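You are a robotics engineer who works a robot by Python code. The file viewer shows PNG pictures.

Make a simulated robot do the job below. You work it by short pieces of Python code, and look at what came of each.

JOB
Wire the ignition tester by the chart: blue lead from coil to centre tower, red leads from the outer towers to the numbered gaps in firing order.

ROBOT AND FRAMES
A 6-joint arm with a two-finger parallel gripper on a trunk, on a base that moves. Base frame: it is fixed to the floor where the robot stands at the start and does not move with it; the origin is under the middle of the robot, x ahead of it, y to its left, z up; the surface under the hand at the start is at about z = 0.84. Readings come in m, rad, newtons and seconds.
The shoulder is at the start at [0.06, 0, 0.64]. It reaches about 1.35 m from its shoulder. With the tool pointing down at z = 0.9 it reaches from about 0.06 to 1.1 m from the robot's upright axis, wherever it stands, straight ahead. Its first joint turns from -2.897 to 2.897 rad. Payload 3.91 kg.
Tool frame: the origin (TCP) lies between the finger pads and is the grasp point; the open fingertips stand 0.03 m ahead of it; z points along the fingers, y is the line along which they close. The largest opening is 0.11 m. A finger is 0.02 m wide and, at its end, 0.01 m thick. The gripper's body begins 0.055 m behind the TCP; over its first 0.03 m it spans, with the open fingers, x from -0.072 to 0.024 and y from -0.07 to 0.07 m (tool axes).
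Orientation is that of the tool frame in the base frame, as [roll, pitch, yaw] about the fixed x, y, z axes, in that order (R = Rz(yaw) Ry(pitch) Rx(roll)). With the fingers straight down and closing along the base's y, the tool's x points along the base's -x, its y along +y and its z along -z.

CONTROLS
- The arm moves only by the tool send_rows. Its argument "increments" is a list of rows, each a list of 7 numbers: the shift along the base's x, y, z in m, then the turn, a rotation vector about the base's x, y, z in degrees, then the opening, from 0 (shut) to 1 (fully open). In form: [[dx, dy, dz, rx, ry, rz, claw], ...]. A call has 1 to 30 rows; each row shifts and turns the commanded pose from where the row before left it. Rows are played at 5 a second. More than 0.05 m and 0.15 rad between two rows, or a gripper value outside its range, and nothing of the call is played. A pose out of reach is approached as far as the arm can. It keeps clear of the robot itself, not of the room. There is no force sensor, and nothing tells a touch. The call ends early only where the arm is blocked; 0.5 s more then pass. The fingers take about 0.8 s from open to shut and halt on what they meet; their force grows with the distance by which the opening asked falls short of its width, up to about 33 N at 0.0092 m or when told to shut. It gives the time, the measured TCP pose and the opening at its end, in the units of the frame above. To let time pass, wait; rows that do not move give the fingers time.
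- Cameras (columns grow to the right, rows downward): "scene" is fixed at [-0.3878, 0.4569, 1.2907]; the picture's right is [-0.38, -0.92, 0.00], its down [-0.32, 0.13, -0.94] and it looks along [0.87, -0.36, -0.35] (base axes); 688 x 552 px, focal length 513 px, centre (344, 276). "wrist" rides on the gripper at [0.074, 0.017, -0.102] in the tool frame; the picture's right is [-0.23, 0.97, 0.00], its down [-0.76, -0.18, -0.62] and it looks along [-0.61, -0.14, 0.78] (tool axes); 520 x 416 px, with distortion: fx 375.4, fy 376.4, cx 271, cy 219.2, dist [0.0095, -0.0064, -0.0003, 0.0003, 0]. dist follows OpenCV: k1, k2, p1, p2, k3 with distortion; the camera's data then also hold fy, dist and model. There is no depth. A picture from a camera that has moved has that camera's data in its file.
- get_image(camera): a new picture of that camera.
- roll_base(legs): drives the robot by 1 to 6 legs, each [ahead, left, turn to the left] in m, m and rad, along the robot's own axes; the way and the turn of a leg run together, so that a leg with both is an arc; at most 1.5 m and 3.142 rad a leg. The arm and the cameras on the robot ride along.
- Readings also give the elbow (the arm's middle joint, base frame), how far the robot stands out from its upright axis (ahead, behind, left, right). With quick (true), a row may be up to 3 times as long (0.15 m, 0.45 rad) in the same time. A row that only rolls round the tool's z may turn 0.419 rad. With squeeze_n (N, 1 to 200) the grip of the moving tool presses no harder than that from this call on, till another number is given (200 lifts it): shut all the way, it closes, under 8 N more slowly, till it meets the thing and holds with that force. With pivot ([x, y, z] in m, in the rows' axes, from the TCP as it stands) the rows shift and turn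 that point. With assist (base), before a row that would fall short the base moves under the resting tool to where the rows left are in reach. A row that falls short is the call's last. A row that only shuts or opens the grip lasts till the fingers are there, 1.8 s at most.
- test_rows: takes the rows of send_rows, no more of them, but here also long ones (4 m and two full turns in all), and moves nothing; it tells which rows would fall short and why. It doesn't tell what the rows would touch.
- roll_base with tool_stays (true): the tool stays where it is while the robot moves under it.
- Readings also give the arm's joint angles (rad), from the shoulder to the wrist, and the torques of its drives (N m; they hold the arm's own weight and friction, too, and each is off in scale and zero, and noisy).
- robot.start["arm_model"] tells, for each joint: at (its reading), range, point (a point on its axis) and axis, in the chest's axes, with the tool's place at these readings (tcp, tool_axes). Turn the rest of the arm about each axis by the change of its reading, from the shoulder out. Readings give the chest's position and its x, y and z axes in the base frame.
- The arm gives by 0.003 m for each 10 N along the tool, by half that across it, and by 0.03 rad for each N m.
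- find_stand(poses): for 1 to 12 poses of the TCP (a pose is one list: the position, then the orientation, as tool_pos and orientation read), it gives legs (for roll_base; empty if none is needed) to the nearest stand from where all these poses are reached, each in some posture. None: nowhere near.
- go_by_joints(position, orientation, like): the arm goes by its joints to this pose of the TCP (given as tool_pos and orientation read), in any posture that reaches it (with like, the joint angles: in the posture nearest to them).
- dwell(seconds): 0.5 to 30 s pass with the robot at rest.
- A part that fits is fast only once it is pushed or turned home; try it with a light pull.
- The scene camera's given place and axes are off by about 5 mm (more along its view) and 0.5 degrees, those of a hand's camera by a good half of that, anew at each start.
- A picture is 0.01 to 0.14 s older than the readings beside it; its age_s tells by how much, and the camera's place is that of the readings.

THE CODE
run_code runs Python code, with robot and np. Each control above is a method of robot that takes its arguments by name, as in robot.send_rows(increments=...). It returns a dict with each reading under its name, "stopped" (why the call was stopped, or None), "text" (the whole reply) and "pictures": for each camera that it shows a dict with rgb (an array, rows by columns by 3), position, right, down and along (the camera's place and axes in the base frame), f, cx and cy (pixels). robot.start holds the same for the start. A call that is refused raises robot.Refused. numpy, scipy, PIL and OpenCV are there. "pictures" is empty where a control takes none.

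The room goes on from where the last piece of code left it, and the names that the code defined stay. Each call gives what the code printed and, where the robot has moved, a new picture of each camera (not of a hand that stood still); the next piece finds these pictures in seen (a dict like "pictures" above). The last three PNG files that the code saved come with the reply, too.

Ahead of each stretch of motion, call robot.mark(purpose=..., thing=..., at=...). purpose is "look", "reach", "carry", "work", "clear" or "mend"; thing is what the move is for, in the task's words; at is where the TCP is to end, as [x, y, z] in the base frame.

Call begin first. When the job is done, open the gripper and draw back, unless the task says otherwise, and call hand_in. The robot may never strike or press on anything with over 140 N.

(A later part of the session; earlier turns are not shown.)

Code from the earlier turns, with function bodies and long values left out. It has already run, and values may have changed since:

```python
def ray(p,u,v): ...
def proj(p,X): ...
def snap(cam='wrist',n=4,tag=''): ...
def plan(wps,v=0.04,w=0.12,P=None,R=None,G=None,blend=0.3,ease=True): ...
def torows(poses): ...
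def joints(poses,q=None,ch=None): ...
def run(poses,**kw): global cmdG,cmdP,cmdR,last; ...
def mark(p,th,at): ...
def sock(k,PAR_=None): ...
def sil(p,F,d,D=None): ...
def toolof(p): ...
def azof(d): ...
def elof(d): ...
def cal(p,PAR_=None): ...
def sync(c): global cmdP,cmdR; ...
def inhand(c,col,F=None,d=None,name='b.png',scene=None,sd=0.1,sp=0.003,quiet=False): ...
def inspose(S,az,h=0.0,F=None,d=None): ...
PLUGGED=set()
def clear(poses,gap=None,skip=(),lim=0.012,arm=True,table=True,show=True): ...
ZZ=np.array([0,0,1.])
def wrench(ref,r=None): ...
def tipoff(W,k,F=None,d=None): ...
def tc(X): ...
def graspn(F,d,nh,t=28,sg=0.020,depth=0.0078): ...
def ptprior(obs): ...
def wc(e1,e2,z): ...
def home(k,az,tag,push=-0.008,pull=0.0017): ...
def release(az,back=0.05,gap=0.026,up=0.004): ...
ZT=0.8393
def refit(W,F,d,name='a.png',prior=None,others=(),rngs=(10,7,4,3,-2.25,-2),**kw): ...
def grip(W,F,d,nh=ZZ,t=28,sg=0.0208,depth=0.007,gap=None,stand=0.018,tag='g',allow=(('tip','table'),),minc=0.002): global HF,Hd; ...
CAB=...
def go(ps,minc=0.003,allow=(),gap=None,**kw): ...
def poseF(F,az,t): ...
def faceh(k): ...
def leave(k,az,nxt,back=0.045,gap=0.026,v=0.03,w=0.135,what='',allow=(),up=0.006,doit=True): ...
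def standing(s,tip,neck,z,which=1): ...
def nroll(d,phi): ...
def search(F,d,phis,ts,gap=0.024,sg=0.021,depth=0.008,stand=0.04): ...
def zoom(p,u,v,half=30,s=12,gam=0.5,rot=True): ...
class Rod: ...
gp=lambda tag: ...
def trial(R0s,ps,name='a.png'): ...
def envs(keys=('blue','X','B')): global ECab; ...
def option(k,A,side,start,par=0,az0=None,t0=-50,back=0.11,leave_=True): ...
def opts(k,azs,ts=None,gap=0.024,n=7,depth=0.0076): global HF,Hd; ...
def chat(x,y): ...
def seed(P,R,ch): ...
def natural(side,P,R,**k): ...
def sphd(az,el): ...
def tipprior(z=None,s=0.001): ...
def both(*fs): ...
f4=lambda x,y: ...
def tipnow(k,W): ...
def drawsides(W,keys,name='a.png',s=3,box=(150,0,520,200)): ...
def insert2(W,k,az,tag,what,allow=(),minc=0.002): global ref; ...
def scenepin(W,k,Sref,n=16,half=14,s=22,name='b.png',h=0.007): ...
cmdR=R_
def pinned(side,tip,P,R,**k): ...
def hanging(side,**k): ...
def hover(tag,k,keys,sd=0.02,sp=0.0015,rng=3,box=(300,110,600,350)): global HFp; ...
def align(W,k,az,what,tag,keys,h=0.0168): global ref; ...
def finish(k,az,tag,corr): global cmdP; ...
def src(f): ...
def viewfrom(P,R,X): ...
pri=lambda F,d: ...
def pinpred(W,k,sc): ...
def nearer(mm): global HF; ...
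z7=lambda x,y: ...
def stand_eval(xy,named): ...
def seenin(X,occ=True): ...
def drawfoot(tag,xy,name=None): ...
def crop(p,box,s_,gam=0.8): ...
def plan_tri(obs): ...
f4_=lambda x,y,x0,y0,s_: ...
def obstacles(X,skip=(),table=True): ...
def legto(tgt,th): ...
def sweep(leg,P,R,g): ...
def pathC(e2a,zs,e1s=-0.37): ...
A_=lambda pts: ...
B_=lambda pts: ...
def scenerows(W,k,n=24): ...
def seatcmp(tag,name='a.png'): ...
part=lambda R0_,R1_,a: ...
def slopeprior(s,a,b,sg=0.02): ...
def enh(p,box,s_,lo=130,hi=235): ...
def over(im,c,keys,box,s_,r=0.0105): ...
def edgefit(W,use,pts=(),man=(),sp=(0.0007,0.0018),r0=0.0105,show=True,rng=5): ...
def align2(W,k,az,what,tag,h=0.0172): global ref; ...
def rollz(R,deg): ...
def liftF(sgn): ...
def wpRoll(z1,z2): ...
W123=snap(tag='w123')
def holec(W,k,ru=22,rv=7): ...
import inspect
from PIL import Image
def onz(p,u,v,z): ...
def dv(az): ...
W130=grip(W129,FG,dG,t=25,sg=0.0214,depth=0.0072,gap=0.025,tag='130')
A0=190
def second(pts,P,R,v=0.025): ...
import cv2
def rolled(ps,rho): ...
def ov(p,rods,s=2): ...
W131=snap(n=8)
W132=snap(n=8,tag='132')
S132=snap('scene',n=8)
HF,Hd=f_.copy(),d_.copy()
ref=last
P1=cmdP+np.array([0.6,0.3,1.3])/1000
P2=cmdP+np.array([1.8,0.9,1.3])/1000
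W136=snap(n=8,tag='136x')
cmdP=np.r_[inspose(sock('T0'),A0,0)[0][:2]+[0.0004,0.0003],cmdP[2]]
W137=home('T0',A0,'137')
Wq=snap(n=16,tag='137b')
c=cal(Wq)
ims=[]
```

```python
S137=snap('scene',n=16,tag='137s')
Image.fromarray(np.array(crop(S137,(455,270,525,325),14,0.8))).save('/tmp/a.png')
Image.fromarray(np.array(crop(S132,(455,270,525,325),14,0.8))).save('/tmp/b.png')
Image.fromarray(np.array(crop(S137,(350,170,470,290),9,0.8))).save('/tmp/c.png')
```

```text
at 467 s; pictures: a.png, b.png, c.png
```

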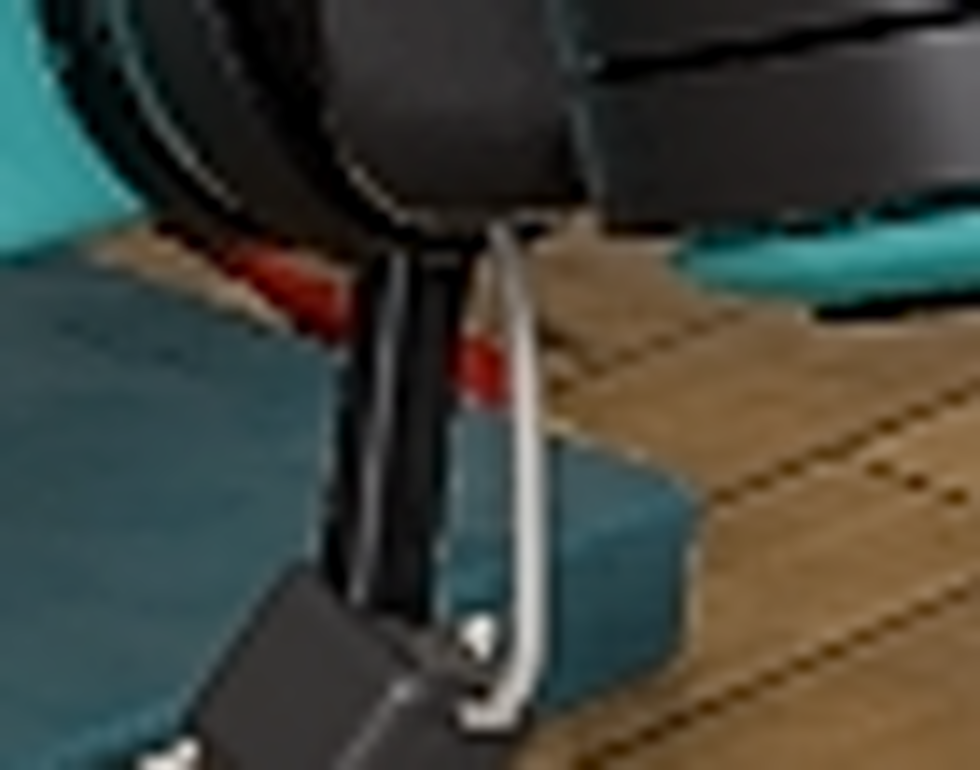

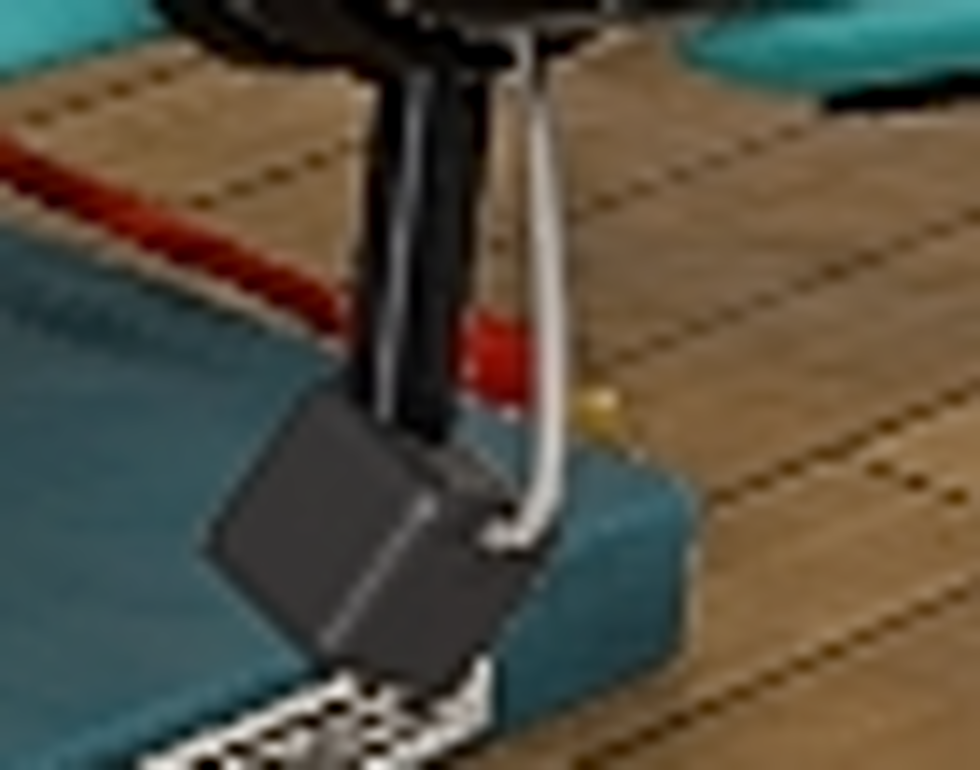

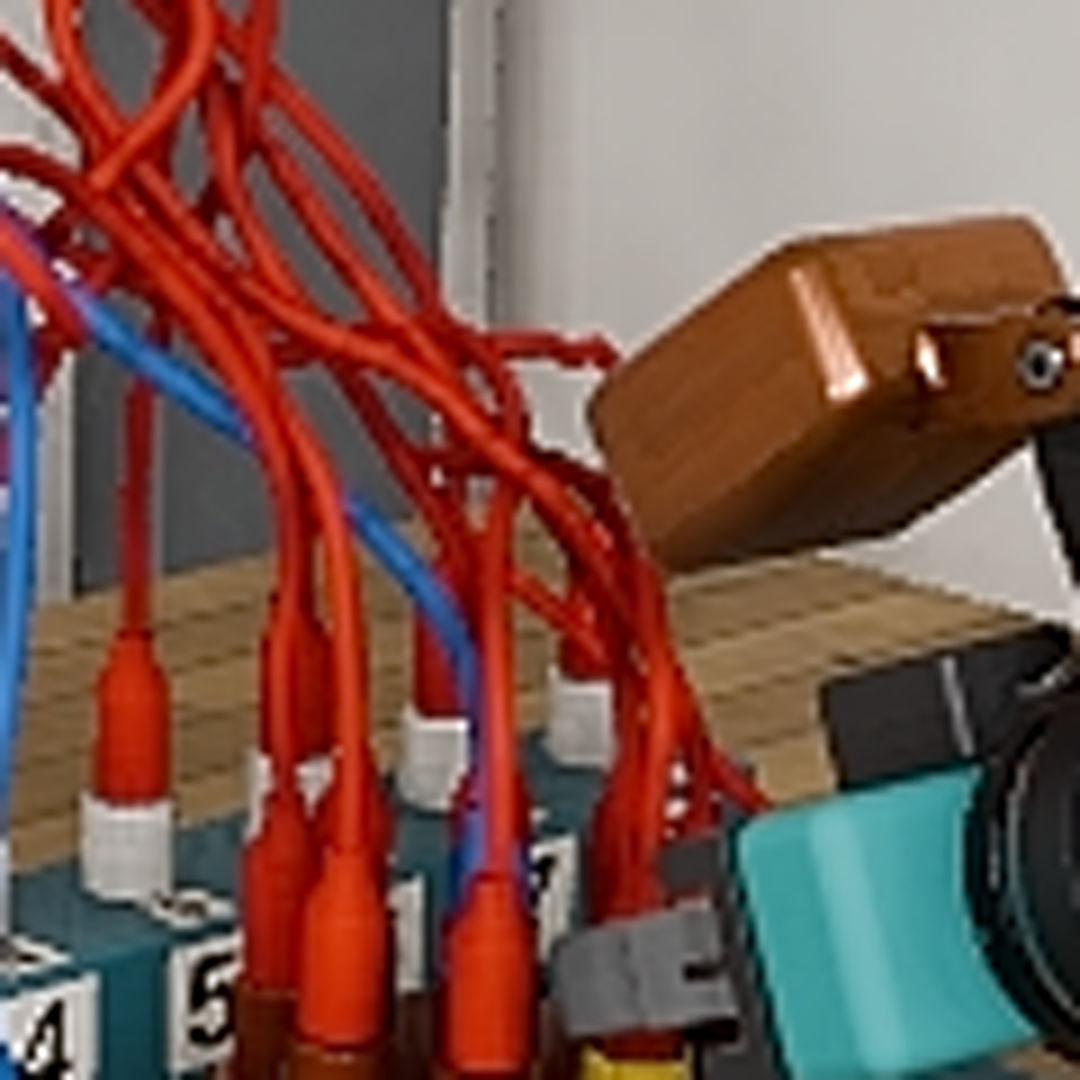

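```python
s=cal(S137)
for tip,neck in (((496,300.5),(478,292.5)),((499,300),(479,292))):
    for wh in(1,-1):
        F,d=standing(s,tip,neck,ZT+0.003,wh); print(wh,F.round(3),tc(F).round(3),'az %.0f el %.0f'%(azof(d),elof(d)))
# strand: wrist picture points, triangulated with the scene picture
c=cal(Wq)
spts=[(405,234),(412,241),(426,253),(435,260),(448,277),(460,283.5),(478,292.5)]
wpts=[(0,108),(40,127),(80,146),(120,166),(160,187),(200,205)]
for uv in wpts:
    o,dd=ray(c,*uv); L=np.linspace(0.15,0.45,7); X=o+np.outer(L,dd); print(uv,[tuple(x) for x in proj(s,X).round(0).astype(int).tolist()])
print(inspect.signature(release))
```

```text
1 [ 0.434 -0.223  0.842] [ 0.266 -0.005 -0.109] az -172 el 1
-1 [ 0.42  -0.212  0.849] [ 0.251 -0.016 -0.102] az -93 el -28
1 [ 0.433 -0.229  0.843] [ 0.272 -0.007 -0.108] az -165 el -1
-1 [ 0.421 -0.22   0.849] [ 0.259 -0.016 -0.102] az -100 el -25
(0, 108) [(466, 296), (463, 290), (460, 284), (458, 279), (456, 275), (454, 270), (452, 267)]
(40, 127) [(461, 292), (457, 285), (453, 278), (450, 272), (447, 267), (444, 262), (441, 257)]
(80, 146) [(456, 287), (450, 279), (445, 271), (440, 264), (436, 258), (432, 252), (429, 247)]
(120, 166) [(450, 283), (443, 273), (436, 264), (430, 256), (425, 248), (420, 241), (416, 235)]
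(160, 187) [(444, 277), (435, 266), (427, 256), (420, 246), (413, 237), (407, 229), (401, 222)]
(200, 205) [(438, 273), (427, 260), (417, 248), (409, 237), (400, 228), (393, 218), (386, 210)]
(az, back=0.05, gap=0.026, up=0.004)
at 467 s; pictures: none, as the robot has not moved
```

```python
def tri_strand(c,wpts,s,spts):
    sp=np.array(spts,float); dense=np.vstack([np.linspace(sp[i],sp[i+1],30) for i in range(len(sp)-1)]); out=[]
    for uv in wpts:
        o,dd=ray(c,*uv); L=np.linspace(0.15,0.5,351); X=o+np.outer(L,dd); U=proj(s,X)
        D=np.linalg.norm(U[:,None]-dense[None],axis=2).min(1); i=D.argmin(); out.append(X[i]); print(uv,L[i].round(3),D[i].round(1),tc(X[i])[:2].round(3),X[i][2].round(3))
    return np.array(out)
X=tri_strand(c,wpts,s,[(400,228),(405,234),(412,241),(426,253),(435,260),(450,274),(462,284),(478,292.5)])
Fe,de=standing(s,(497,300.3),(478.5,292.3),ZT+0.003,-1)
print(type(CAB['F']),len(CAB['F']))
Gc=np.array([wc(0,-0.041,0.99),wc(0.005,-0.04,1.03),wc(0.04,-0.02,1.06),wc(0.09,0.04,1.05),wc(0.11,0.07,1.02),wc(0.13,0.06,0.97),wc(0.17,0.03,0.91),Fe-de*0.06,Fe-de*0.04])
def dens(C,n=8): return np.vstack([np.linspace(C[i],C[i+1],n) for i in range(len(C)-1)])
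CAB['G']=Gc
search(Fe,de,[-15,0,15],[20,25,30],gap=0.026)
```

```text
(0, 108) 0.276 0.1 [0.161 0.002] 0.905
(40, 127) 0.275 0.1 [0.149 0.014] 0.918
(80, 146) 0.285 0.0 [0.143 0.034] 0.933
(120, 166) 0.287 0.0 [0.127 0.049] 0.951
(160, 187) 0.274 0.1 [0.102 0.049] 0.97
(200, 205) 0.298 0.0 [0.09  0.079] 0.992
<class 'numpy.ndarray'> 8
t 20 phi -15 n az -65 el 59 [ -3.  -2. 114.   8.  82. -92.] tip-table 4, orange-~G 6
t 20 phi 0 n az -95 el 63 [ -3.  -8. 119.   8.  68. -86.] orange-~G 10, tip-table 10, tip-base 18, finger-base 19
t 20 phi 15 n az -125 el 59 [ -4. -13. 124.   6.  54. -79.] tip-table 4, orange-~G 14, finger-base 14, tip-base 16
t 25 phi -15 n az -65 el 59 [ -5.  -2. 113.   4.  82. -89.] orange-~G 0, tip-table 6, tip-~G 19
t 25 phi 0 n az -95 el 63 [ -5.  -7. 118.   3.  69. -82.] orange-~G 1, tip-table 11, finger-base 18, tip-base 18, tip-~G 19
t 25 phi 15 n az -125 el 59 [ -7. -12. 123.  -1.  56. -72.] orange-~G 4, tip-table 6, finger-base 12, tip-base 15, tip-~G 19
t 30 phi -15 n az -65 el 59 [ -7.  -2. 113.  -1.  82. -86.] orange-~G -1, tip-table 7, tip-~G 18, finger-~G 19
t 30 phi 0 n az -95 el 63 [ -8.  -7. 118.  -3.  70. -78.] orange-~G -0, tip-table 12, finger-base 16, tip-base 17, tip-~G 18
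t 30 phi 15 n az -125 el 59 [ -9. -12. 123.  -7.  58. -66.] orange-~G -1, tip-table 7, finger-base 10, tip-base 13, tip-~G 18
at 467 s; pictures: none, as the robot has not moved
```

```python
PLUGGED.add('T0')
CAB['G']=np.array([wc(0,-0.041,0.99),wc(0.005,-0.04,1.03),wc(0.035,-0.01,1.06),wc(0.065,0.05,1.05),wc(0.075,0.08,1.02),wc(0.09,0.075,0.992),wc(0.127,0.049,0.951),wc(0.161,0.008,0.905),Fe-de*0.04])
Pg,Rg,n=graspn(Fe,de,ZZ,21,0.0214,0.0074); Ps=Pg+n*0.045
print(tc(Ps),Ps)
Ra=cmdR.copy()
nxt=[(wc(0.09,-0.135,1.0),part(Ra,Rg,0.25),0.028/0.11),(wc(0.22,-0.10,0.985),part(Ra,Rg,0.7),0.032/0.11),(Ps,Rg,0.032/0.11)]
ps=leave('T0',A0,nxt,back=0.04,gap=0.0215,up=0.008)
print(len(ps)); 
for p,q in zip(ps,np.degrees(joints(ps)).round(0)): print(tc(p[0])[:2].round(3),p[0][2].round(3),round(p[2]*110,1),q)
b=clear(ps,lim=0.02)
```

```text
[ 0.265 -0.02  -0.03 ] [ 0.4193 -0.2261  0.9206]
18
[-0.002 -0.064] 0.977 0 [-51. -27. 135. -71.  38.  87.]
[-0.002 -0.064] 0.977 21.5 [-51. -27. 135. -71.  38.  87.]
[-0.004 -0.077] 0.979 21.5 [-53. -28. 135. -71.  40.  86.]
[-0.005 -0.09 ] 0.982 21.5 [-55. -29. 136. -70.  41.  86.]
[-0.007 -0.104] 0.985 21.5 [-56. -31. 136. -69.  43.  86.]
[ 0.021 -0.113] 0.989 23.3 [-50. -34. 136. -57.  37.  68.]
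[ 0.048 -0.121] 0.993 25.2 [-43. -37. 136. -40.  33.  44.]
[ 0.075 -0.13 ] 0.998 27.0 [-34. -38. 135. -19.  32.  16.]
[ 0.1   -0.132] 0.999 28.3 [-25. -38. 133.   0.  36. -11.]
[ 0.124 -0.126] 0.996 29.0 [-17. -36. 132.  13.  42. -32.]
[ 0.147 -0.12 ] 0.993 29.8 [-10. -34. 130.  19.  48. -46.]
[ 0.17  -0.113] 0.991 30.5 [ -5. -31. 127.  21.  55. -57.]
[ 0.194 -0.107] 0.988 31.2 [ -1. -28. 125.  21.  61. -65.]
[ 0.216 -0.099] 0.983 31.9 [  1. -25. 123.  19.  65. -72.]
[ 0.23  -0.082] 0.97 32.0 [  1. -21. 121.  17.  68. -76.]
[ 0.242 -0.061] 0.954 32.0 [  0. -17. 119.  14.  70. -80.]
[ 0.253 -0.041] 0.937 32.0 [ -0. -13. 117.  10.  72. -84.]
[ 0.265 -0.02 ] 0.921 32.0 [ -1.  -9. 115.   7.  73. -87.]
close: tip-plugT0 -1.1@0, tip-plugT1 1.1@1, tip-plugT7 1.3@1, tip-T0 4.3@0, tip-T1 5.6@1, tip-T7 8.4@1, finger-plugT0 8.9@0, tip-~G 11.3@0, finger-~G 14.5@0, finger-plugT1 15.7@1, tip-~H 16.5@1, tip-~F 17.8@1
at 467 s; pictures: none, as the robot has not moved
```

```python
mark('clear','plug in the yellow tower',ps[4][0])
r=go(ps[:5],allow=[('tip','plugT0'),('tip','T0')],minc=0.0009)
W138=snap(n=6,tag='138')
mark('reach','loose plug of the last red lead',Pg)
r=go(ps[5:])
W139=snap(n=6,tag='139'); S139=snap('scene',n=12,tag='139s')
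Image.fromarray(np.array(crop(W138,(130,20,430,220),3.5,0.6))).save('/tmp/a.png')
Image.fromarray(np.array(crop(S139,(370,190,530,330),7,0.8))).save('/tmp/b.png')
```

```text
close: tip-plugT0 -1.1@0, tip-plugT1 1.1@1, tip-plugT7 1.3@1, tip-T0 4.3@0, tip-T1 5.6@1, tip-T7 8.4@1, finger-plugT0 8.9@0, tip-~G 11.3@0
t 469.1 stopped None pos [0.2647 0.011  0.9838] err mm [ 1.3 -0.3 -0.9] rot err deg [-0.07  0.14 -0.18] gap 0.0213 q [-57. -30. 136. -69.  44.  86.]
close: 
t 472.3 stopped None pos [ 0.4191 -0.226   0.9199] err mm [-0.2  0.1 -0.7] rot err deg [0.26 0.41 0.17] gap 0.0322 q [ -1.  -9. 115.   7.  74. -87.]
at 472 s; pictures: scene, wrist, a.png, b.png
```

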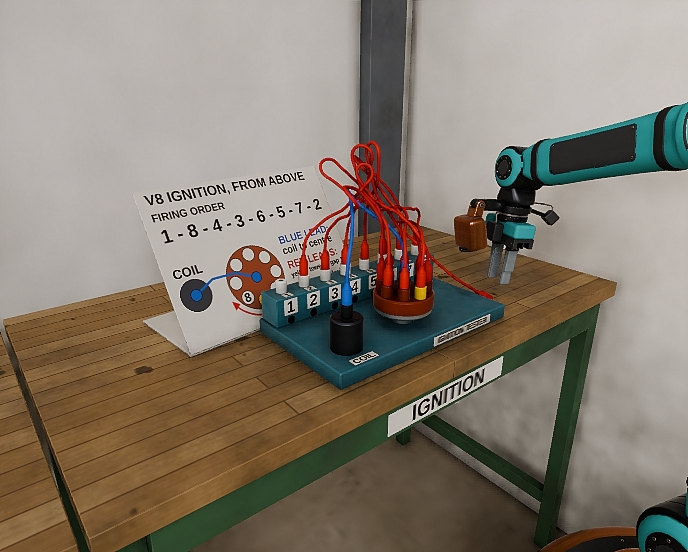

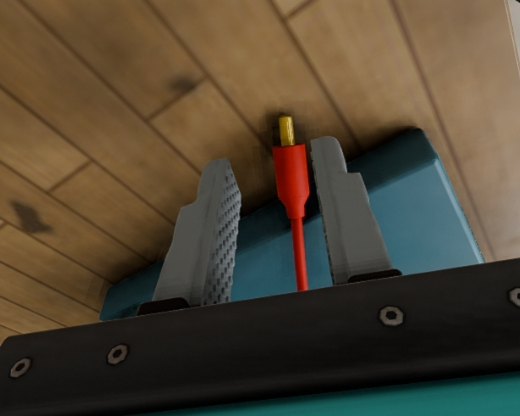

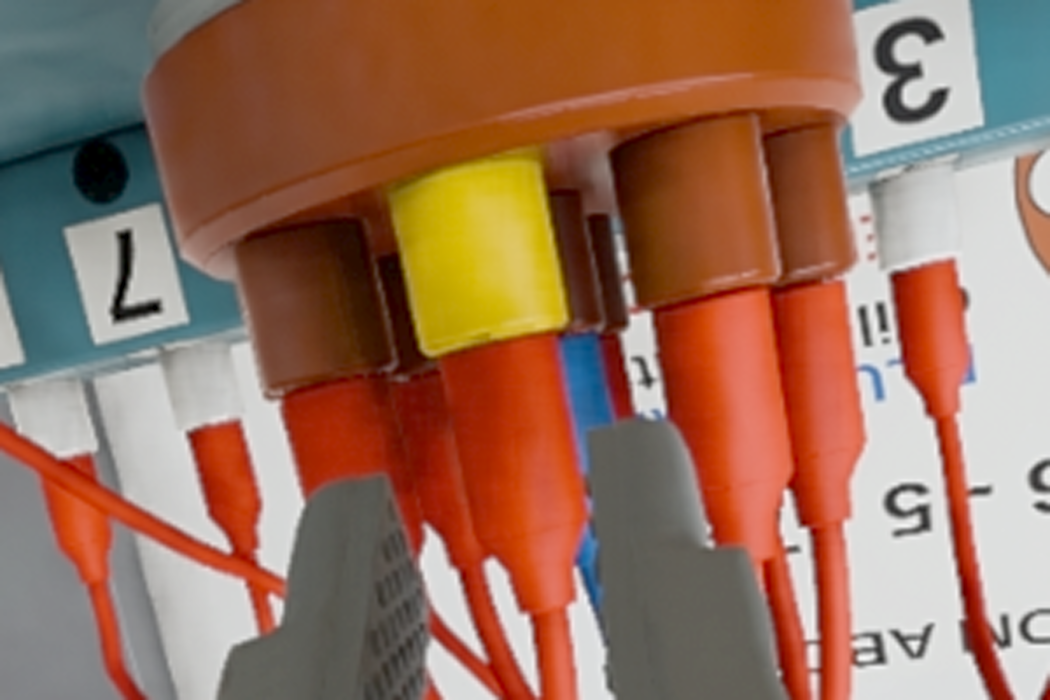

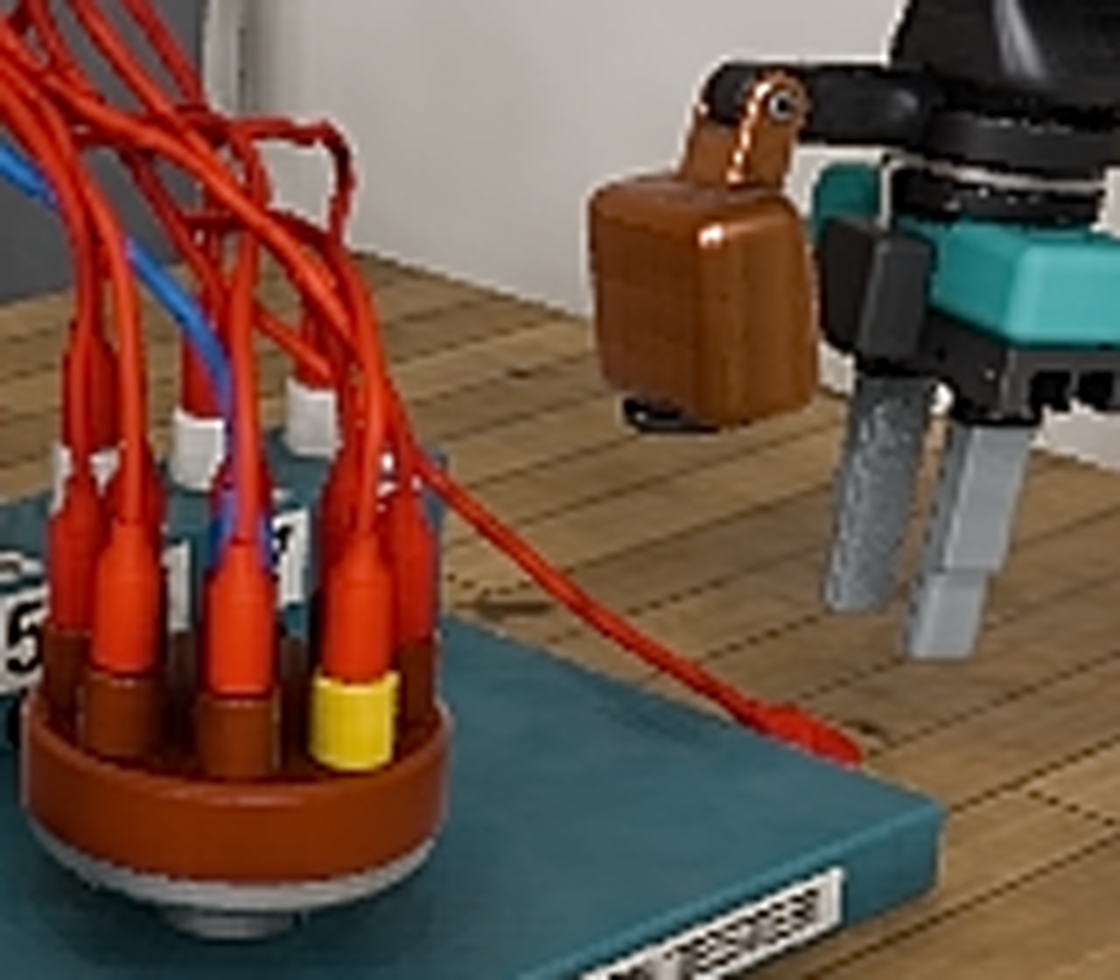

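```python
c=cal(W139); s=cal(S139)
# first guess from the wrist picture: tip on the bench, slope from the scene picture
T=onz(c,285.5,117,ZT+0.003); o,dd=ray(c,296,218)
best=min(((np.abs(np.linalg.norm(o+dd*L-T)-0.054)+ (0 if (o+dd*L)[2]>T[2]+0.012 else 1),L) for L in np.linspace(0.1,0.25,600)))
B=o+dd*best[1]; d=(T-B)/np.linalg.norm(T-B); F=T-d*0.015; print(F,azof(d),elof(d),proj(s,[T,F,B]))
pr=both(tipprior(),ptprior([(s,0.039,475.9,290.6,0.8)]))
FL,dL=refit(W139,F,d,prior=pr,name='a.png'); print(FL,tc(FL),azof(dL),elof(dL)); print(proj(s,[FL+dL*0.0149,FL,FL-dL*0.039]))
im=np.array(crop(S139,(455,275,510,310),18,0.8)).copy()
for X in sil(s,FL,dL):
    X=np.array(X); cv2.polylines(im,[np.round((X-[455,275]+0.5)*18).astype(np.int32)],True,(0,255,0),1)
Image.fromarray(im).save('/tmp/b.png')
```

```text
[ 0.4153 -0.2032  0.8495] -101.01763765299181 -28.882490480457086 [[494.335  302.2553]
 [488.9668 299.6338]
 [474.7772 292.7044]]
plug F [ 0.4154 -0.2039  0.8498] d [-0.1562 -0.8291 -0.5369] az -100.7 el -32.5 n 182 rms 0.25 {}
[ 0.4154 -0.2039  0.8498] [ 0.242 -0.017 -0.101] -100.66942983266027 -32.473137168532325
[[494.2645 302.3808]
 [489.1963 299.4295]
 [475.6992 291.5699]]
at 472 s; pictures: a.png, b.png
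```

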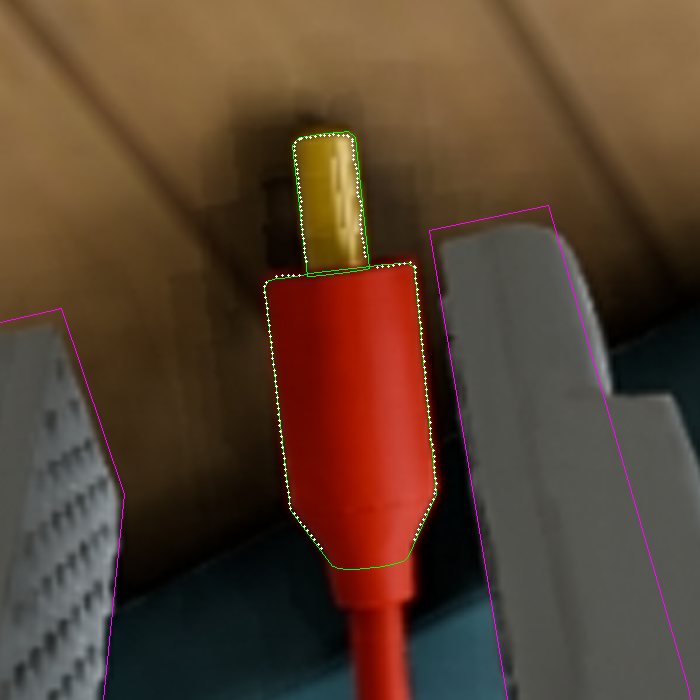

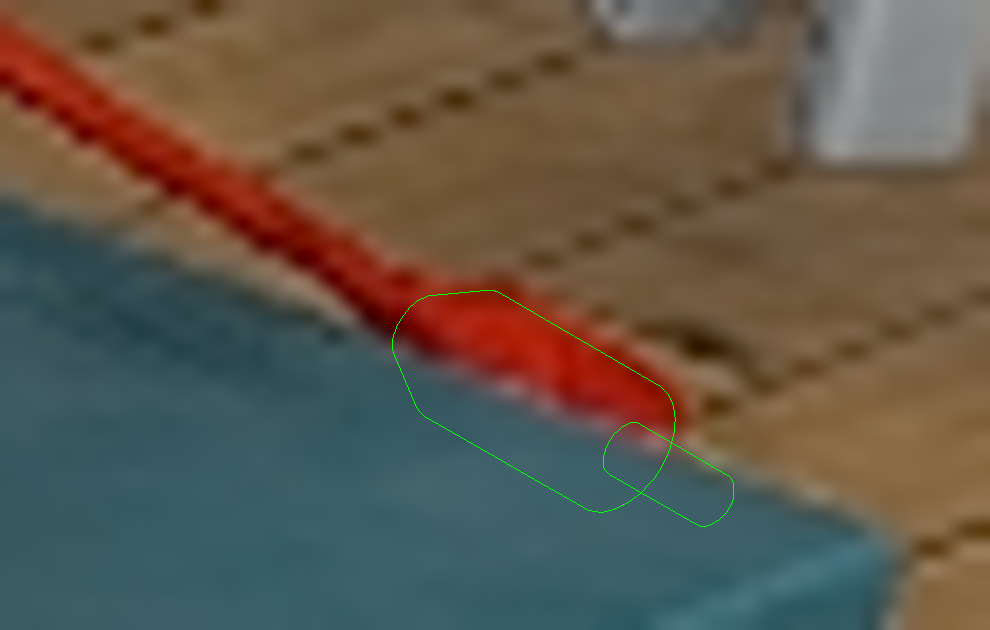

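```python
pr=both(tipprior(),slopeprior(s,(492,297),(478,289),0.03),ptprior([(s,0.039,475.4,291.6,1.0)]))
FL,dL=refit(W139,FL,dL,prior=pr,name='a.png'); print(FL,tc(FL),azof(dL),elof(dL))
CAB['G'][-1]=FL-dL*0.04; CAB['G'][-2]=FL-dL*0.105+[0,0,0.003]
for uv in [(296,222),(299,250),(302,288)]:
    pass
search(FL,dL,[-10,0,10],[20,23,26],gap=0.025,sg=0.0214,depth=0.0074)
opts('G1',[135,143,150,160],ts=[20,23],gap=0.024,depth=0.0074)
```

```text
plug F [ 0.4155 -0.2036  0.8495] d [-0.1572 -0.8366 -0.5248] az -100.6 el -31.7 n 181 rms 0.24 {}
[ 0.4155 -0.2036  0.8495] [ 0.242 -0.017 -0.101] -100.64505117531387 -31.657194316082055
t 20 phi -10 n az -82 el 57 [ -2.  -5. 116.  13.  76. -87.] tip-base 6, tip-table 8, finger-base 15, orange-~G 19
t 20 phi 0 n az -101 el 58 [ -3.  -9. 120.  12.  67. -83.] tip-base 5, finger-base 10, tip-table 11, orange-~G 19
t 20 phi 10 n az -119 el 57 [ -4. -12. 123.  10.  58. -77.] tip-base 4, finger-base 4, tip-table 8, orange-~G 20
t 23 phi -10 n az -82 el 57 [ -3.  -5. 116.  10.  76. -85.] tip-base 7, tip-table 9, orange-~G 13, finger-base 15
t 23 phi 0 n az -101 el 58 [ -4.  -9. 119.   9.  68. -80.] tip-base 5, finger-base 10, tip-table 12, orange-~G 14
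t 23 phi 10 n az -119 el 57 [ -5. -12. 122.   7.  59. -73.] finger-base 4, tip-base 4, tip-table 9, orange-~G 14
t 26 phi -10 n az -82 el 57 [ -4.  -5. 116.   7.  77. -83.] tip-base 7, orange-~G 8, tip-table 10, finger-base 14, tip-~G 19
t 26 phi 0 n az -101 el 58 [ -5.  -8. 119.   6.  68. -77.] tip-base 5, orange-~G 8, finger-base 9, tip-table 13, tip-~G 19
t 26 phi 10 n az -119 el 57 [ -7. -12. 122.   3.  60. -70.] finger-base 4, tip-base 4, orange-~G 9, tip-table 10, tip-~G 19
G1 20 135 [-61.  17.  94. -66.  96. 115.] finger-G1 18
G1 20 143 [-62.  14.  98. -69.  89. 113.] finger-G1 18
G1 20 150 [-62.  12. 101. -71.  83. 112.] finger-G1 18
G1 20 160 [-61.   8. 106. -75.  74. 110.] finger-G1 18, tip-plugG2 20
G1 23 135 [-61.  16.  94. -63.  95. 114.] finger-G1 19
G1 23 143 [-61.  14.  97. -66.  88. 112.] finger-G1 19
G1 23 150 [-61.  11. 101. -68.  82. 110.] finger-G1 19
G1 23 160 [-61.   8. 105. -72.  73. 108.] finger-G1 19, tip-plugG2 20
at 472 s; pictures: a.png
```

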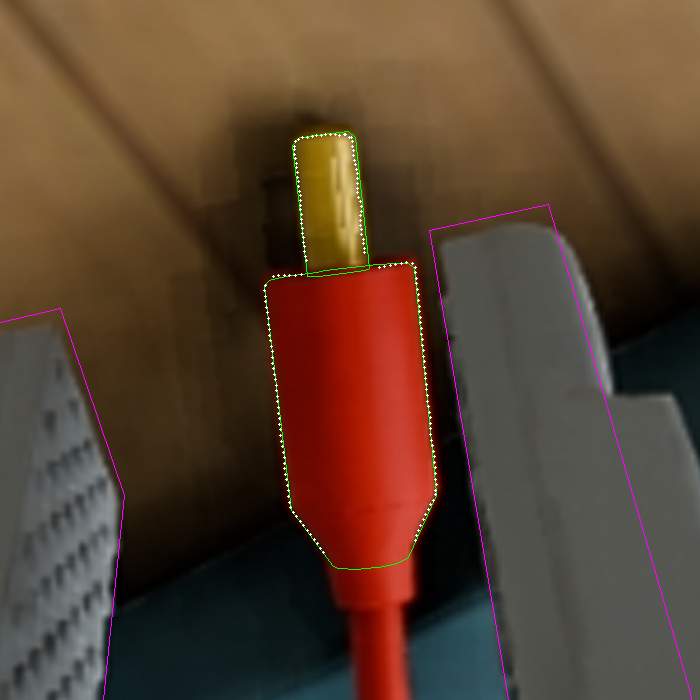

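```python
nh=nroll(dL,-4)
W140=grip(W139,FL,dL,nh=nh,t=24,sg=0.0214,depth=0.0082,gap=0.025,tag='140')
S140=snap('scene',n=8,tag='140s')
Image.fromarray(np.array(crop(S140,(370,190,530,330),7,0.8))).save('/tmp/a.png')
```

```text
sync [-0.2 -0.6 -0.3] [0.3  0.38 0.15]
close: tip-base 5.2@4, tip-table 10.3@5, finger-base 10.8@4, orange-~G 11.0@5
t 474.4 stopped None pos [ 0.4184 -0.1942  0.8815] err mm [-0.2  1.1 -0.1] rot err deg [-0.37 -0.31 -0.22] gap 0.0147 q [ -4.  -7. 118.   8.  71. -81.]
force [ 1.1 -0.3 -0.5]
expect [0.0129 0.     0.0307]
plug F [ 0.4161 -0.203   0.8482] d [-0.1611 -0.8433 -0.5128] az -100.8 el -30.9 n 123 rms 0.34 {}
in hand F [ 0.0133 -0.0004  0.0325] d [0.917  0.0039 0.3989] angle 23.5 tip [ 0.0269 -0.0004  0.0385]
at 474 s; pictures: scene, wrist, b.png, a.png
```

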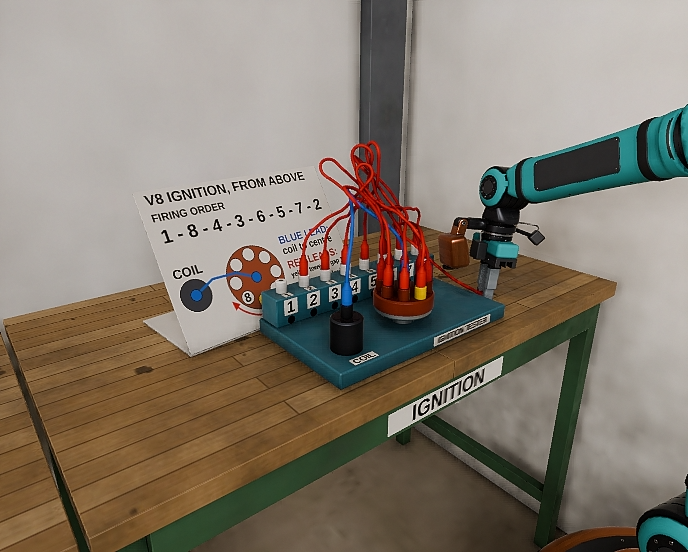

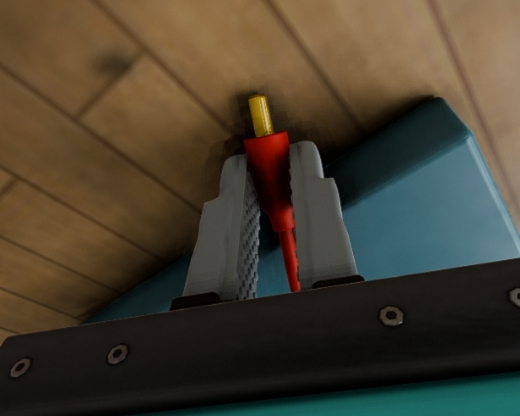

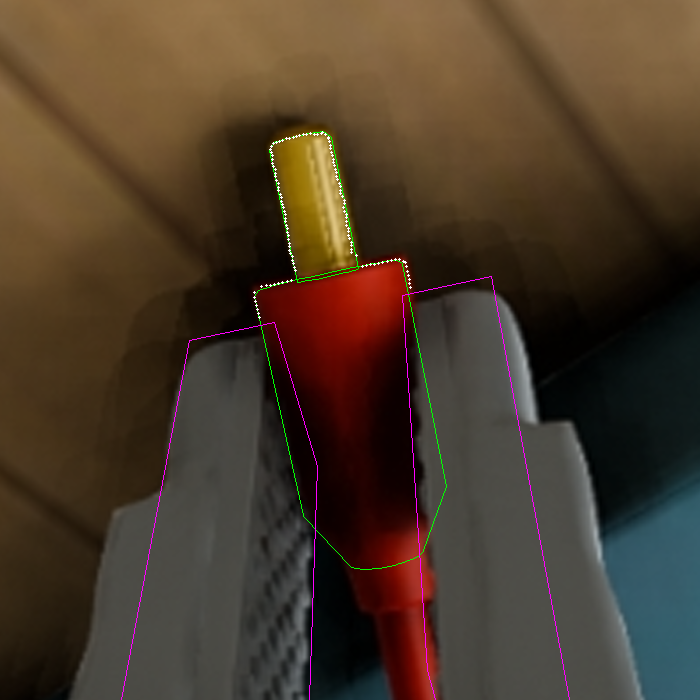

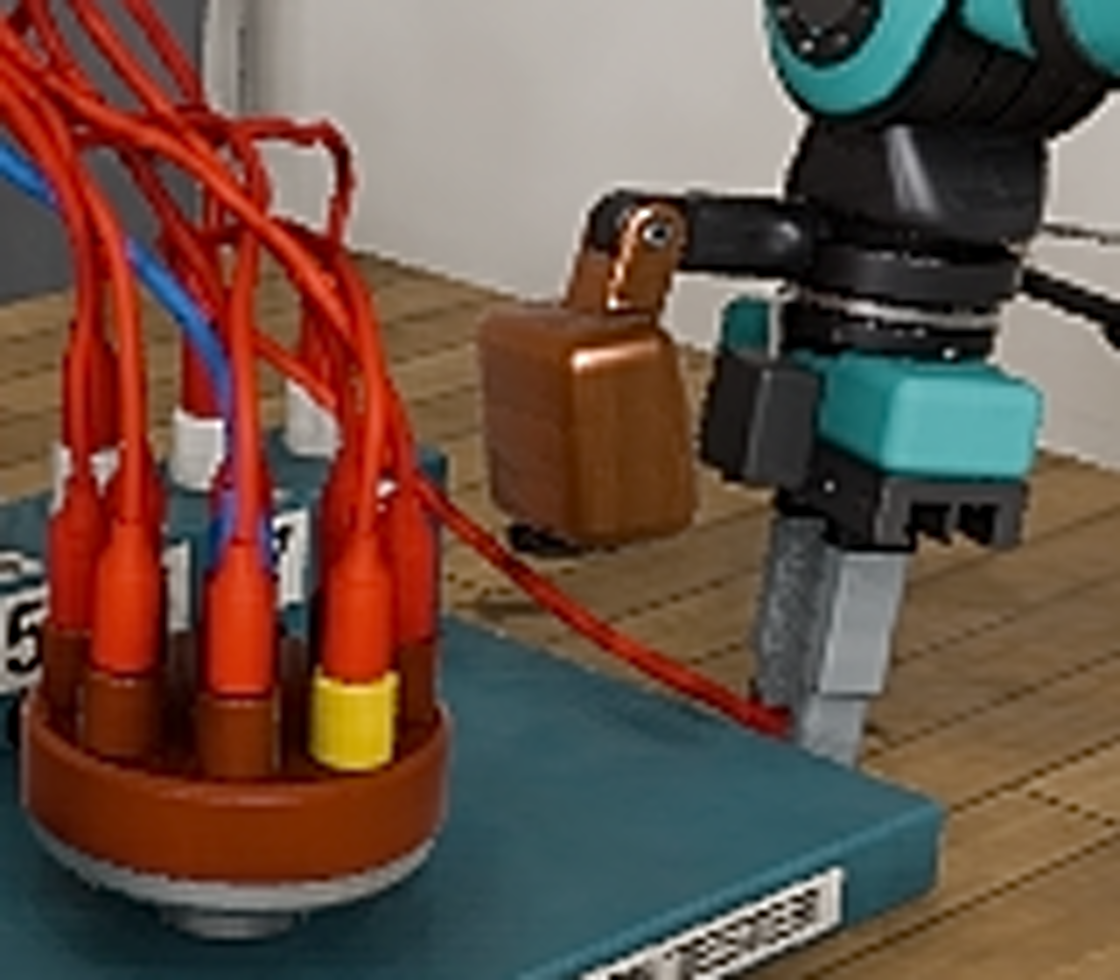

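```python
sync(cal(W140))
A1=148
Rg0=cmdR.copy(); Pg0=cmdP.copy(); CABG=CAB.pop('G')
tins=np.degrees(np.arctan2(Hd[2],Hd[0]))-90
wp=[(Pg0+[0,-0.005,0.04],Rg0,0),(*poseF(wc(0.225,-0.085,1.02),240,-22),0),(*poseF(wc(0.14,-0.135,1.14),218,-40),0),(*poseF(wc(0.02,-0.145,1.175),200,-48),0),(*poseF(wc(-0.16,-0.105,1.15),174,-52),0)]
psA=plan(wp,v=0.032,w=0.11)
wp2=[(*poseF(wc(-0.245,0.0,1.08),158,-60),0),(*poseF(wc(-0.215,0.095,1.005),A1,tins),0),(*inspose(sock('G1'),A1,0.026),0)]
psB=plan(wp2,P=psA[-1][0],R=psA[-1][1],v=0.028,w=0.1)
ps=psA+psB
for p,q in zip(ps,np.degrees(joints(ps)).round(0)):
    F_=p[0]+p[1]@HF; print(tc(F_)[:2].round(3),F_[2].round(3),q,'span %.2f'%np.linalg.norm(F_-p[1]@Hd*0.04-sock('T0')-[0,0,0.04]))
b=clear(ps,lim=0.04); print(len(psA),len(psB))
print(robot.test_rows(increments=torows(psA))['text'][:300])
```

```text
sync [0.1 1.  0.5] [-0.36 -0.29 -0.16]
[ 0.244 -0.017] 0.864 [ -4.  -8. 116.   8.  73. -81.] span 0.24
[ 0.245 -0.022] 0.894 [ -3.  -9. 115.   9.  75. -80.] span 0.23
[ 0.241 -0.036] 0.922 [ -2. -12. 114.  11.  77. -77.] span 0.22
[ 0.236 -0.05 ] 0.95 [ -1. -14. 114.  14.  77. -74.] span 0.21
[ 0.232 -0.064] 0.977 [  0. -17. 113.  16.  78. -71.] span 0.21
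[ 0.227 -0.078] 1.005 [  1. -19. 112.  19.  79. -67.] span 0.21
[ 0.216 -0.09 ] 1.031 [  2. -22. 112.  21.  78. -63.] span 0.21
[ 0.199 -0.1  ] 1.056 [  1. -25. 112.  22.  77. -57.] span 0.21
[ 0.181 -0.11 ] 1.08 [ -1. -27. 112.  23.  75. -51.] span 0.21
[ 0.164 -0.121] 1.105 [ -3. -30. 111.  23.  73. -45.] span 0.22
[ 0.146 -0.131] 1.129 [ -6. -32. 110.  22.  70. -37.] span 0.23
[ 0.122 -0.136] 1.145 [-12. -34. 110.  17.  66. -26.] span 0.24
[ 0.092 -0.139] 1.154 [-23. -35. 110.   7.  62. -10.] span 0.23
[ 0.063 -0.141] 1.162 [-34. -35. 110.  -6.  60.   7.] span 0.23
[ 0.033 -0.144] 1.171 [-45. -35. 109. -18.  61.  24.] span 0.24
[ 0.003 -0.141] 1.173 [-54. -33. 109. -29.  64.  39.] span 0.24
[-0.027 -0.134] 1.169 [-61. -30. 108. -36.  68.  50.] span 0.23
[-0.056 -0.128] 1.164 [-66. -27. 107. -42.  72.  59.] span 0.23
[-0.086 -0.121] 1.16 [-70. -23. 106. -46.  76.  67.] span 0.23
[-0.116 -0.115] 1.156 [-73. -20. 104. -48.  79.  73.] span 0.24
[-0.145 -0.108] 1.152 [-75. -16. 102. -51.  83.  79.] span 0.25
[-0.16  -0.105] 1.15 [-76. -14. 101. -51.  85.  82.] span 0.26
[-0.167 -0.096] 1.144 [-76. -13. 100. -52.  85.  83.] span 0.26
[-0.182 -0.078] 1.132 [-75. -10. 100. -54.  86.  86.] span 0.26
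[-0.196 -0.06 ] 1.12 [-75.  -7.  99. -55.  87.  89.] span 0.26
[-0.211 -0.042] 1.108 [-75.  -4.  98. -57.  88.  92.] span 0.26
[-0.226 -0.024] 1.096 [-74.  -1.  96. -58.  89.  95.] span 0.27
[-0.239 -0.006] 1.084 [-74.   2.  95. -59.  90.  97.] span 0.27
[-0.241  0.014] 1.069 [-73.   4.  95. -61.  90. 100.] span 0.27
[-0.234  0.034] 1.053 [-71.   5.  95. -62.  90. 101.] span 0.27
[-0.228  0.054] 1.037 [-69.   7.  95. -63.  90. 103.] span 0.26
[-0.221  0.075] 1.021 [-68.   9.  95. -64.  90. 105.] span 0.26
[-0.213  0.094] 1.006 [-66.  10.  95. -65.  90. 107.] span 0.26
[-0.199  0.113] 0.993 [-64.  11.  96. -66.  88. 107.] span 0.25
[-0.183  0.13 ] 0.98 [-62.  11.  97. -67.  86. 108.] span 0.25
[-0.175  0.139] 0.974 [-61.  11.  97. -67.  85. 108.] span 0.25
close: tip-base 8.5@0, finger-base 26.2@0, tip-table 27.1@0, tip-plugG2 29.6@35, tip-G1 30.3@35, tip-~F 30.9@35
22 14
every row is in reach
at 474 s; pictures: scene, wrist
```

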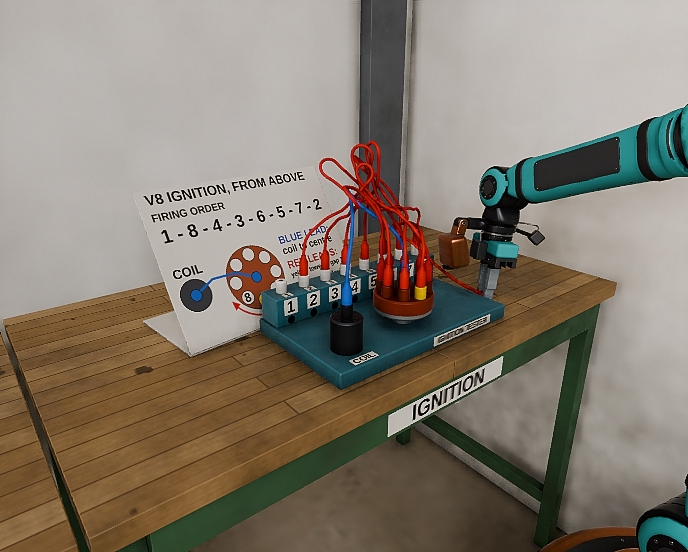

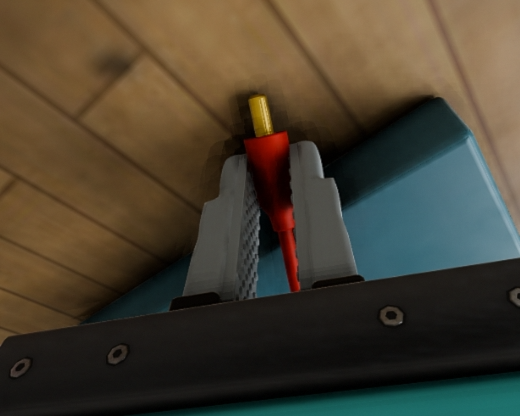

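```python
wp=[(Pg0+[0,-0.005,0.04],Rg0,0),(*poseF(wc(0.24,-0.09,1.04),240,-22),0),(*poseF(wc(0.155,-0.14,1.18),218,-40),0),(*poseF(wc(0.02,-0.155,1.225),200,-48),0),(*poseF(wc(-0.16,-0.11,1.185),174,-52),0)]
psA=plan(wp,v=0.033,w=0.11)
print(len(psA),np.degrees(joints(psA))[::3].round(0)); print(robot.test_rows(increments=torows(psA))['text'][:300])
mark('carry','other plug of the last red lead to gap 1',inspose(sock('G1'),A1,0)[0])
r=go(psA)
W141=snap(n=8,tag='141'); S141=snap('scene',n=4,tag='141s')
Image.fromarray(np.array(crop(S141,(230,60,530,340),4,0.8))).save('/tmp/a.png')
f_,d_=inhand(cal(W141),'red',HF,Hd,sd=0.03,sp=0.002,name='b.png')
```

```text
23 [[ -4.  -8. 116.   8.  73. -81.]
 [ -0. -14. 113.  14.  78. -75.]
 [  4. -21. 110.  20.  81. -66.]
 [  2. -28. 108.  24.  78. -50.]
 [-11. -33. 105.  17.  70. -24.]
 [-45. -34. 104. -18.  66.  23.]
 [-67. -26. 102. -41.  76.  56.]
 [-76. -16.  98. -50.  86.  76.]]
every row is in reach
close: tip-base 8.5@0
t 480.4 stopped None pos [0.1969 0.1611 1.2134] err mm [-0.5  1.8 -2.1] rot err deg [-0.21 -0.12  0.21] gap 0.0148 q [-77. -14.  97. -52.  88.  79.]
plug F [0.2124 0.1587 1.1836] d [-0.2343  0.0148 -0.972 ] az 176.4 el -76.4 n 133 rms 0.25 {}
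in hand F [ 0.015  -0.0001  0.0306] d [ 0.9115 -0.0059  0.4112] angle 24.3 tip [ 0.0286 -0.0002  0.0368]
at 481 s; pictures: scene, wrist, a.png, b.png
```

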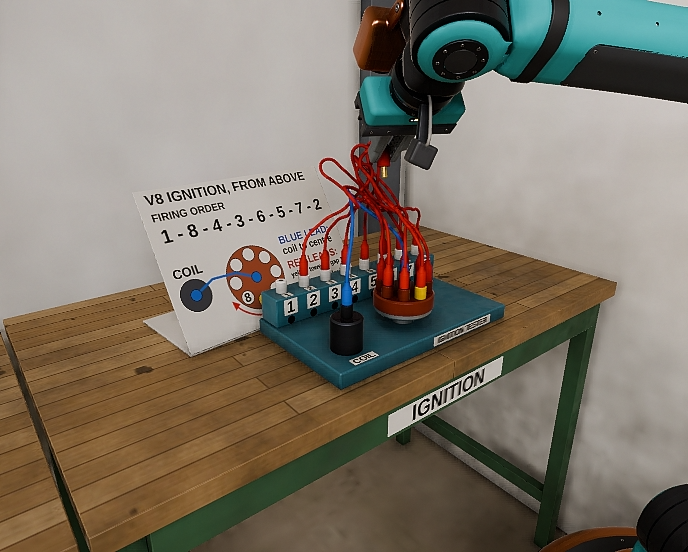

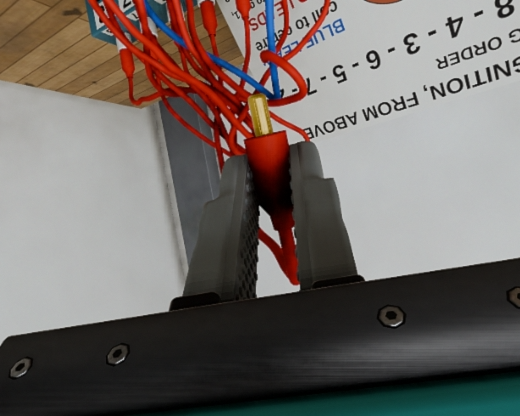

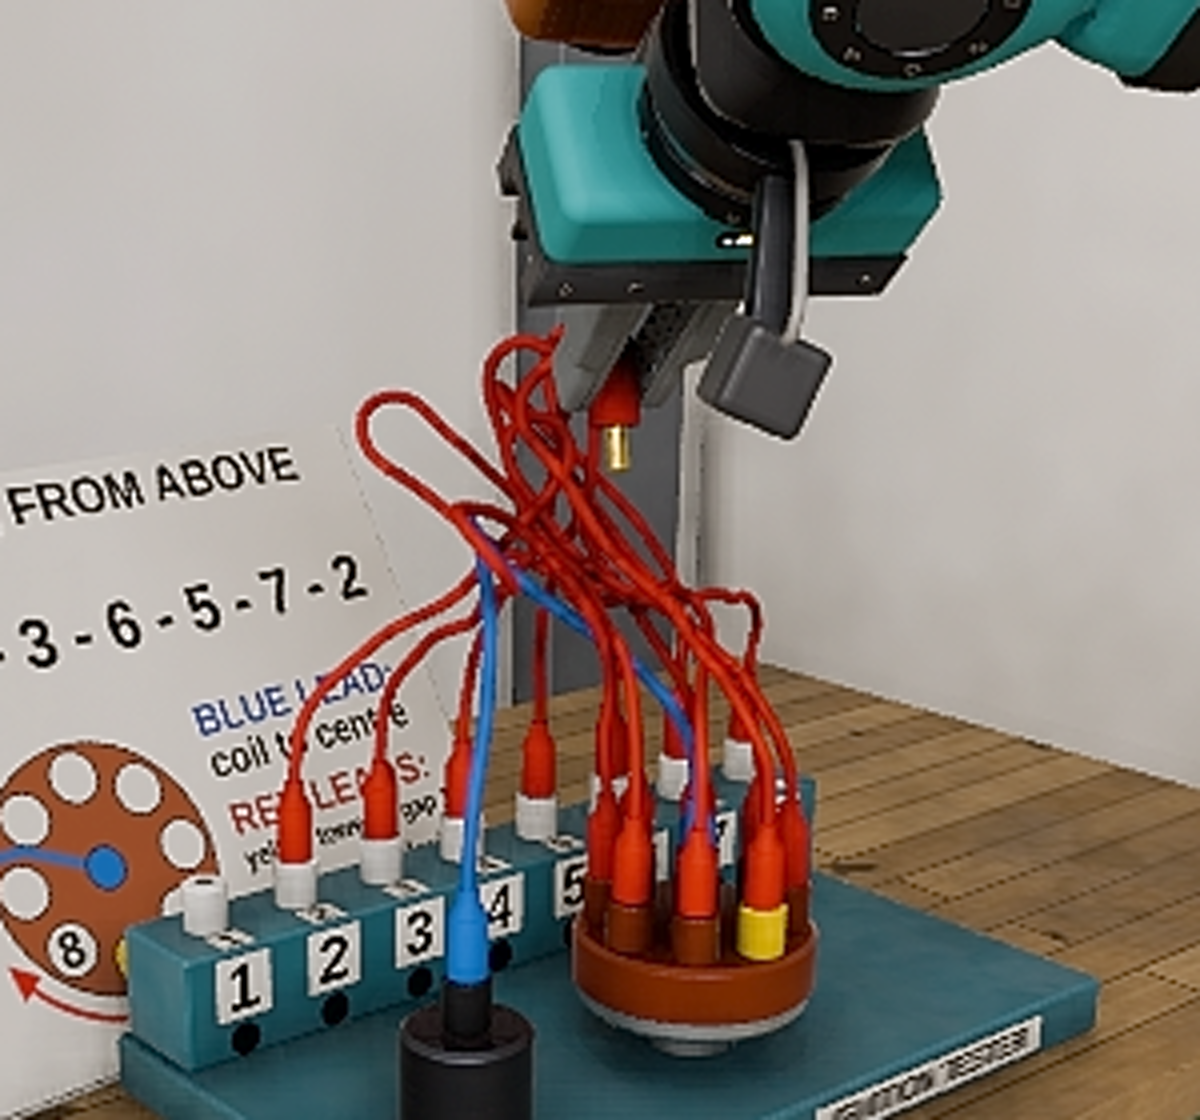

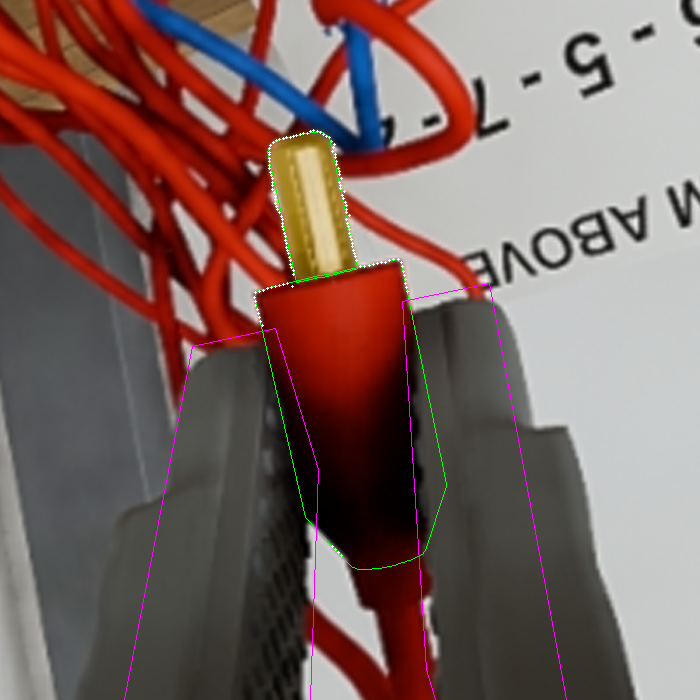

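```python
W141=snap(n=16,tag='141b')
Pt,Rt=toolof(cal(W140))
Fw,dw=refit(W140,Pt+Rt@f_,Rt@d_,prior=both(tipprior(s=0.0003),lambda F,d:[(elof(d)+31.7)/1.5]),rngs=(3,-2.25,-2),name=None); print('tip prior',Rt.T@(Fw-Pt),Rt.T@dw)
print('before grip',Rt.T@(FL-Pt),Rt.T@dL)
for W_ in (W130,W131,W132,W140,W141):
    print(W_.get('tag')); inhand(cal(W_),'red',np.array([0.0135,0,0.0315]),Hd,sd=0.03,sp=0.01,name=None,quiet=True)
ims=[zoom(W_,266,122,half=32,s=9,gam=0.6,rot=False) for W_ in (W130,W131,W132,W140,W141,W123)]
Image.fromarray(np.vstack([np.hstack(ims[:3]),np.hstack(ims[3:])])).save('/tmp/a.png')
```

```text
plug F [ 0.4157 -0.2038  0.8497] d [-0.161  -0.8479 -0.5051] az -100.8 el -30.3 n 125 rms 0.35 {}
tip prior [ 0.0139 -0.0002  0.0309] [0.9206 0.0035 0.3906]
before grip [0.0138 0.0001 0.0311] [0.9114 0.0004 0.4116]
130
in hand F [0.0126 0.0001 0.0327] d [0.9152 0.0066 0.403 ] angle 23.8 tip [0.0263 0.0002 0.0387]

in hand F [ 0.0128 -0.      0.0329] d [0.9075 0.0028 0.4201] angle 24.8 tip [0.0263 0.     0.0392]
132
in hand F [0.0149 0.0003 0.0283] d [0.9146 0.0143 0.4041] angle 23.8 tip [0.0285 0.0006 0.0343]
140
in hand F [ 0.0122 -0.0009  0.0353] d [0.9097 0.0075 0.4152] angle 24.5 tip [ 0.0257 -0.0008  0.0415]
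141b
in hand F [0.0154 0.     0.0296] d [ 0.9148 -0.0027  0.4039] angle 23.8 tip [ 0.0291 -0.      0.0356]
at 484 s; pictures: a.png
```

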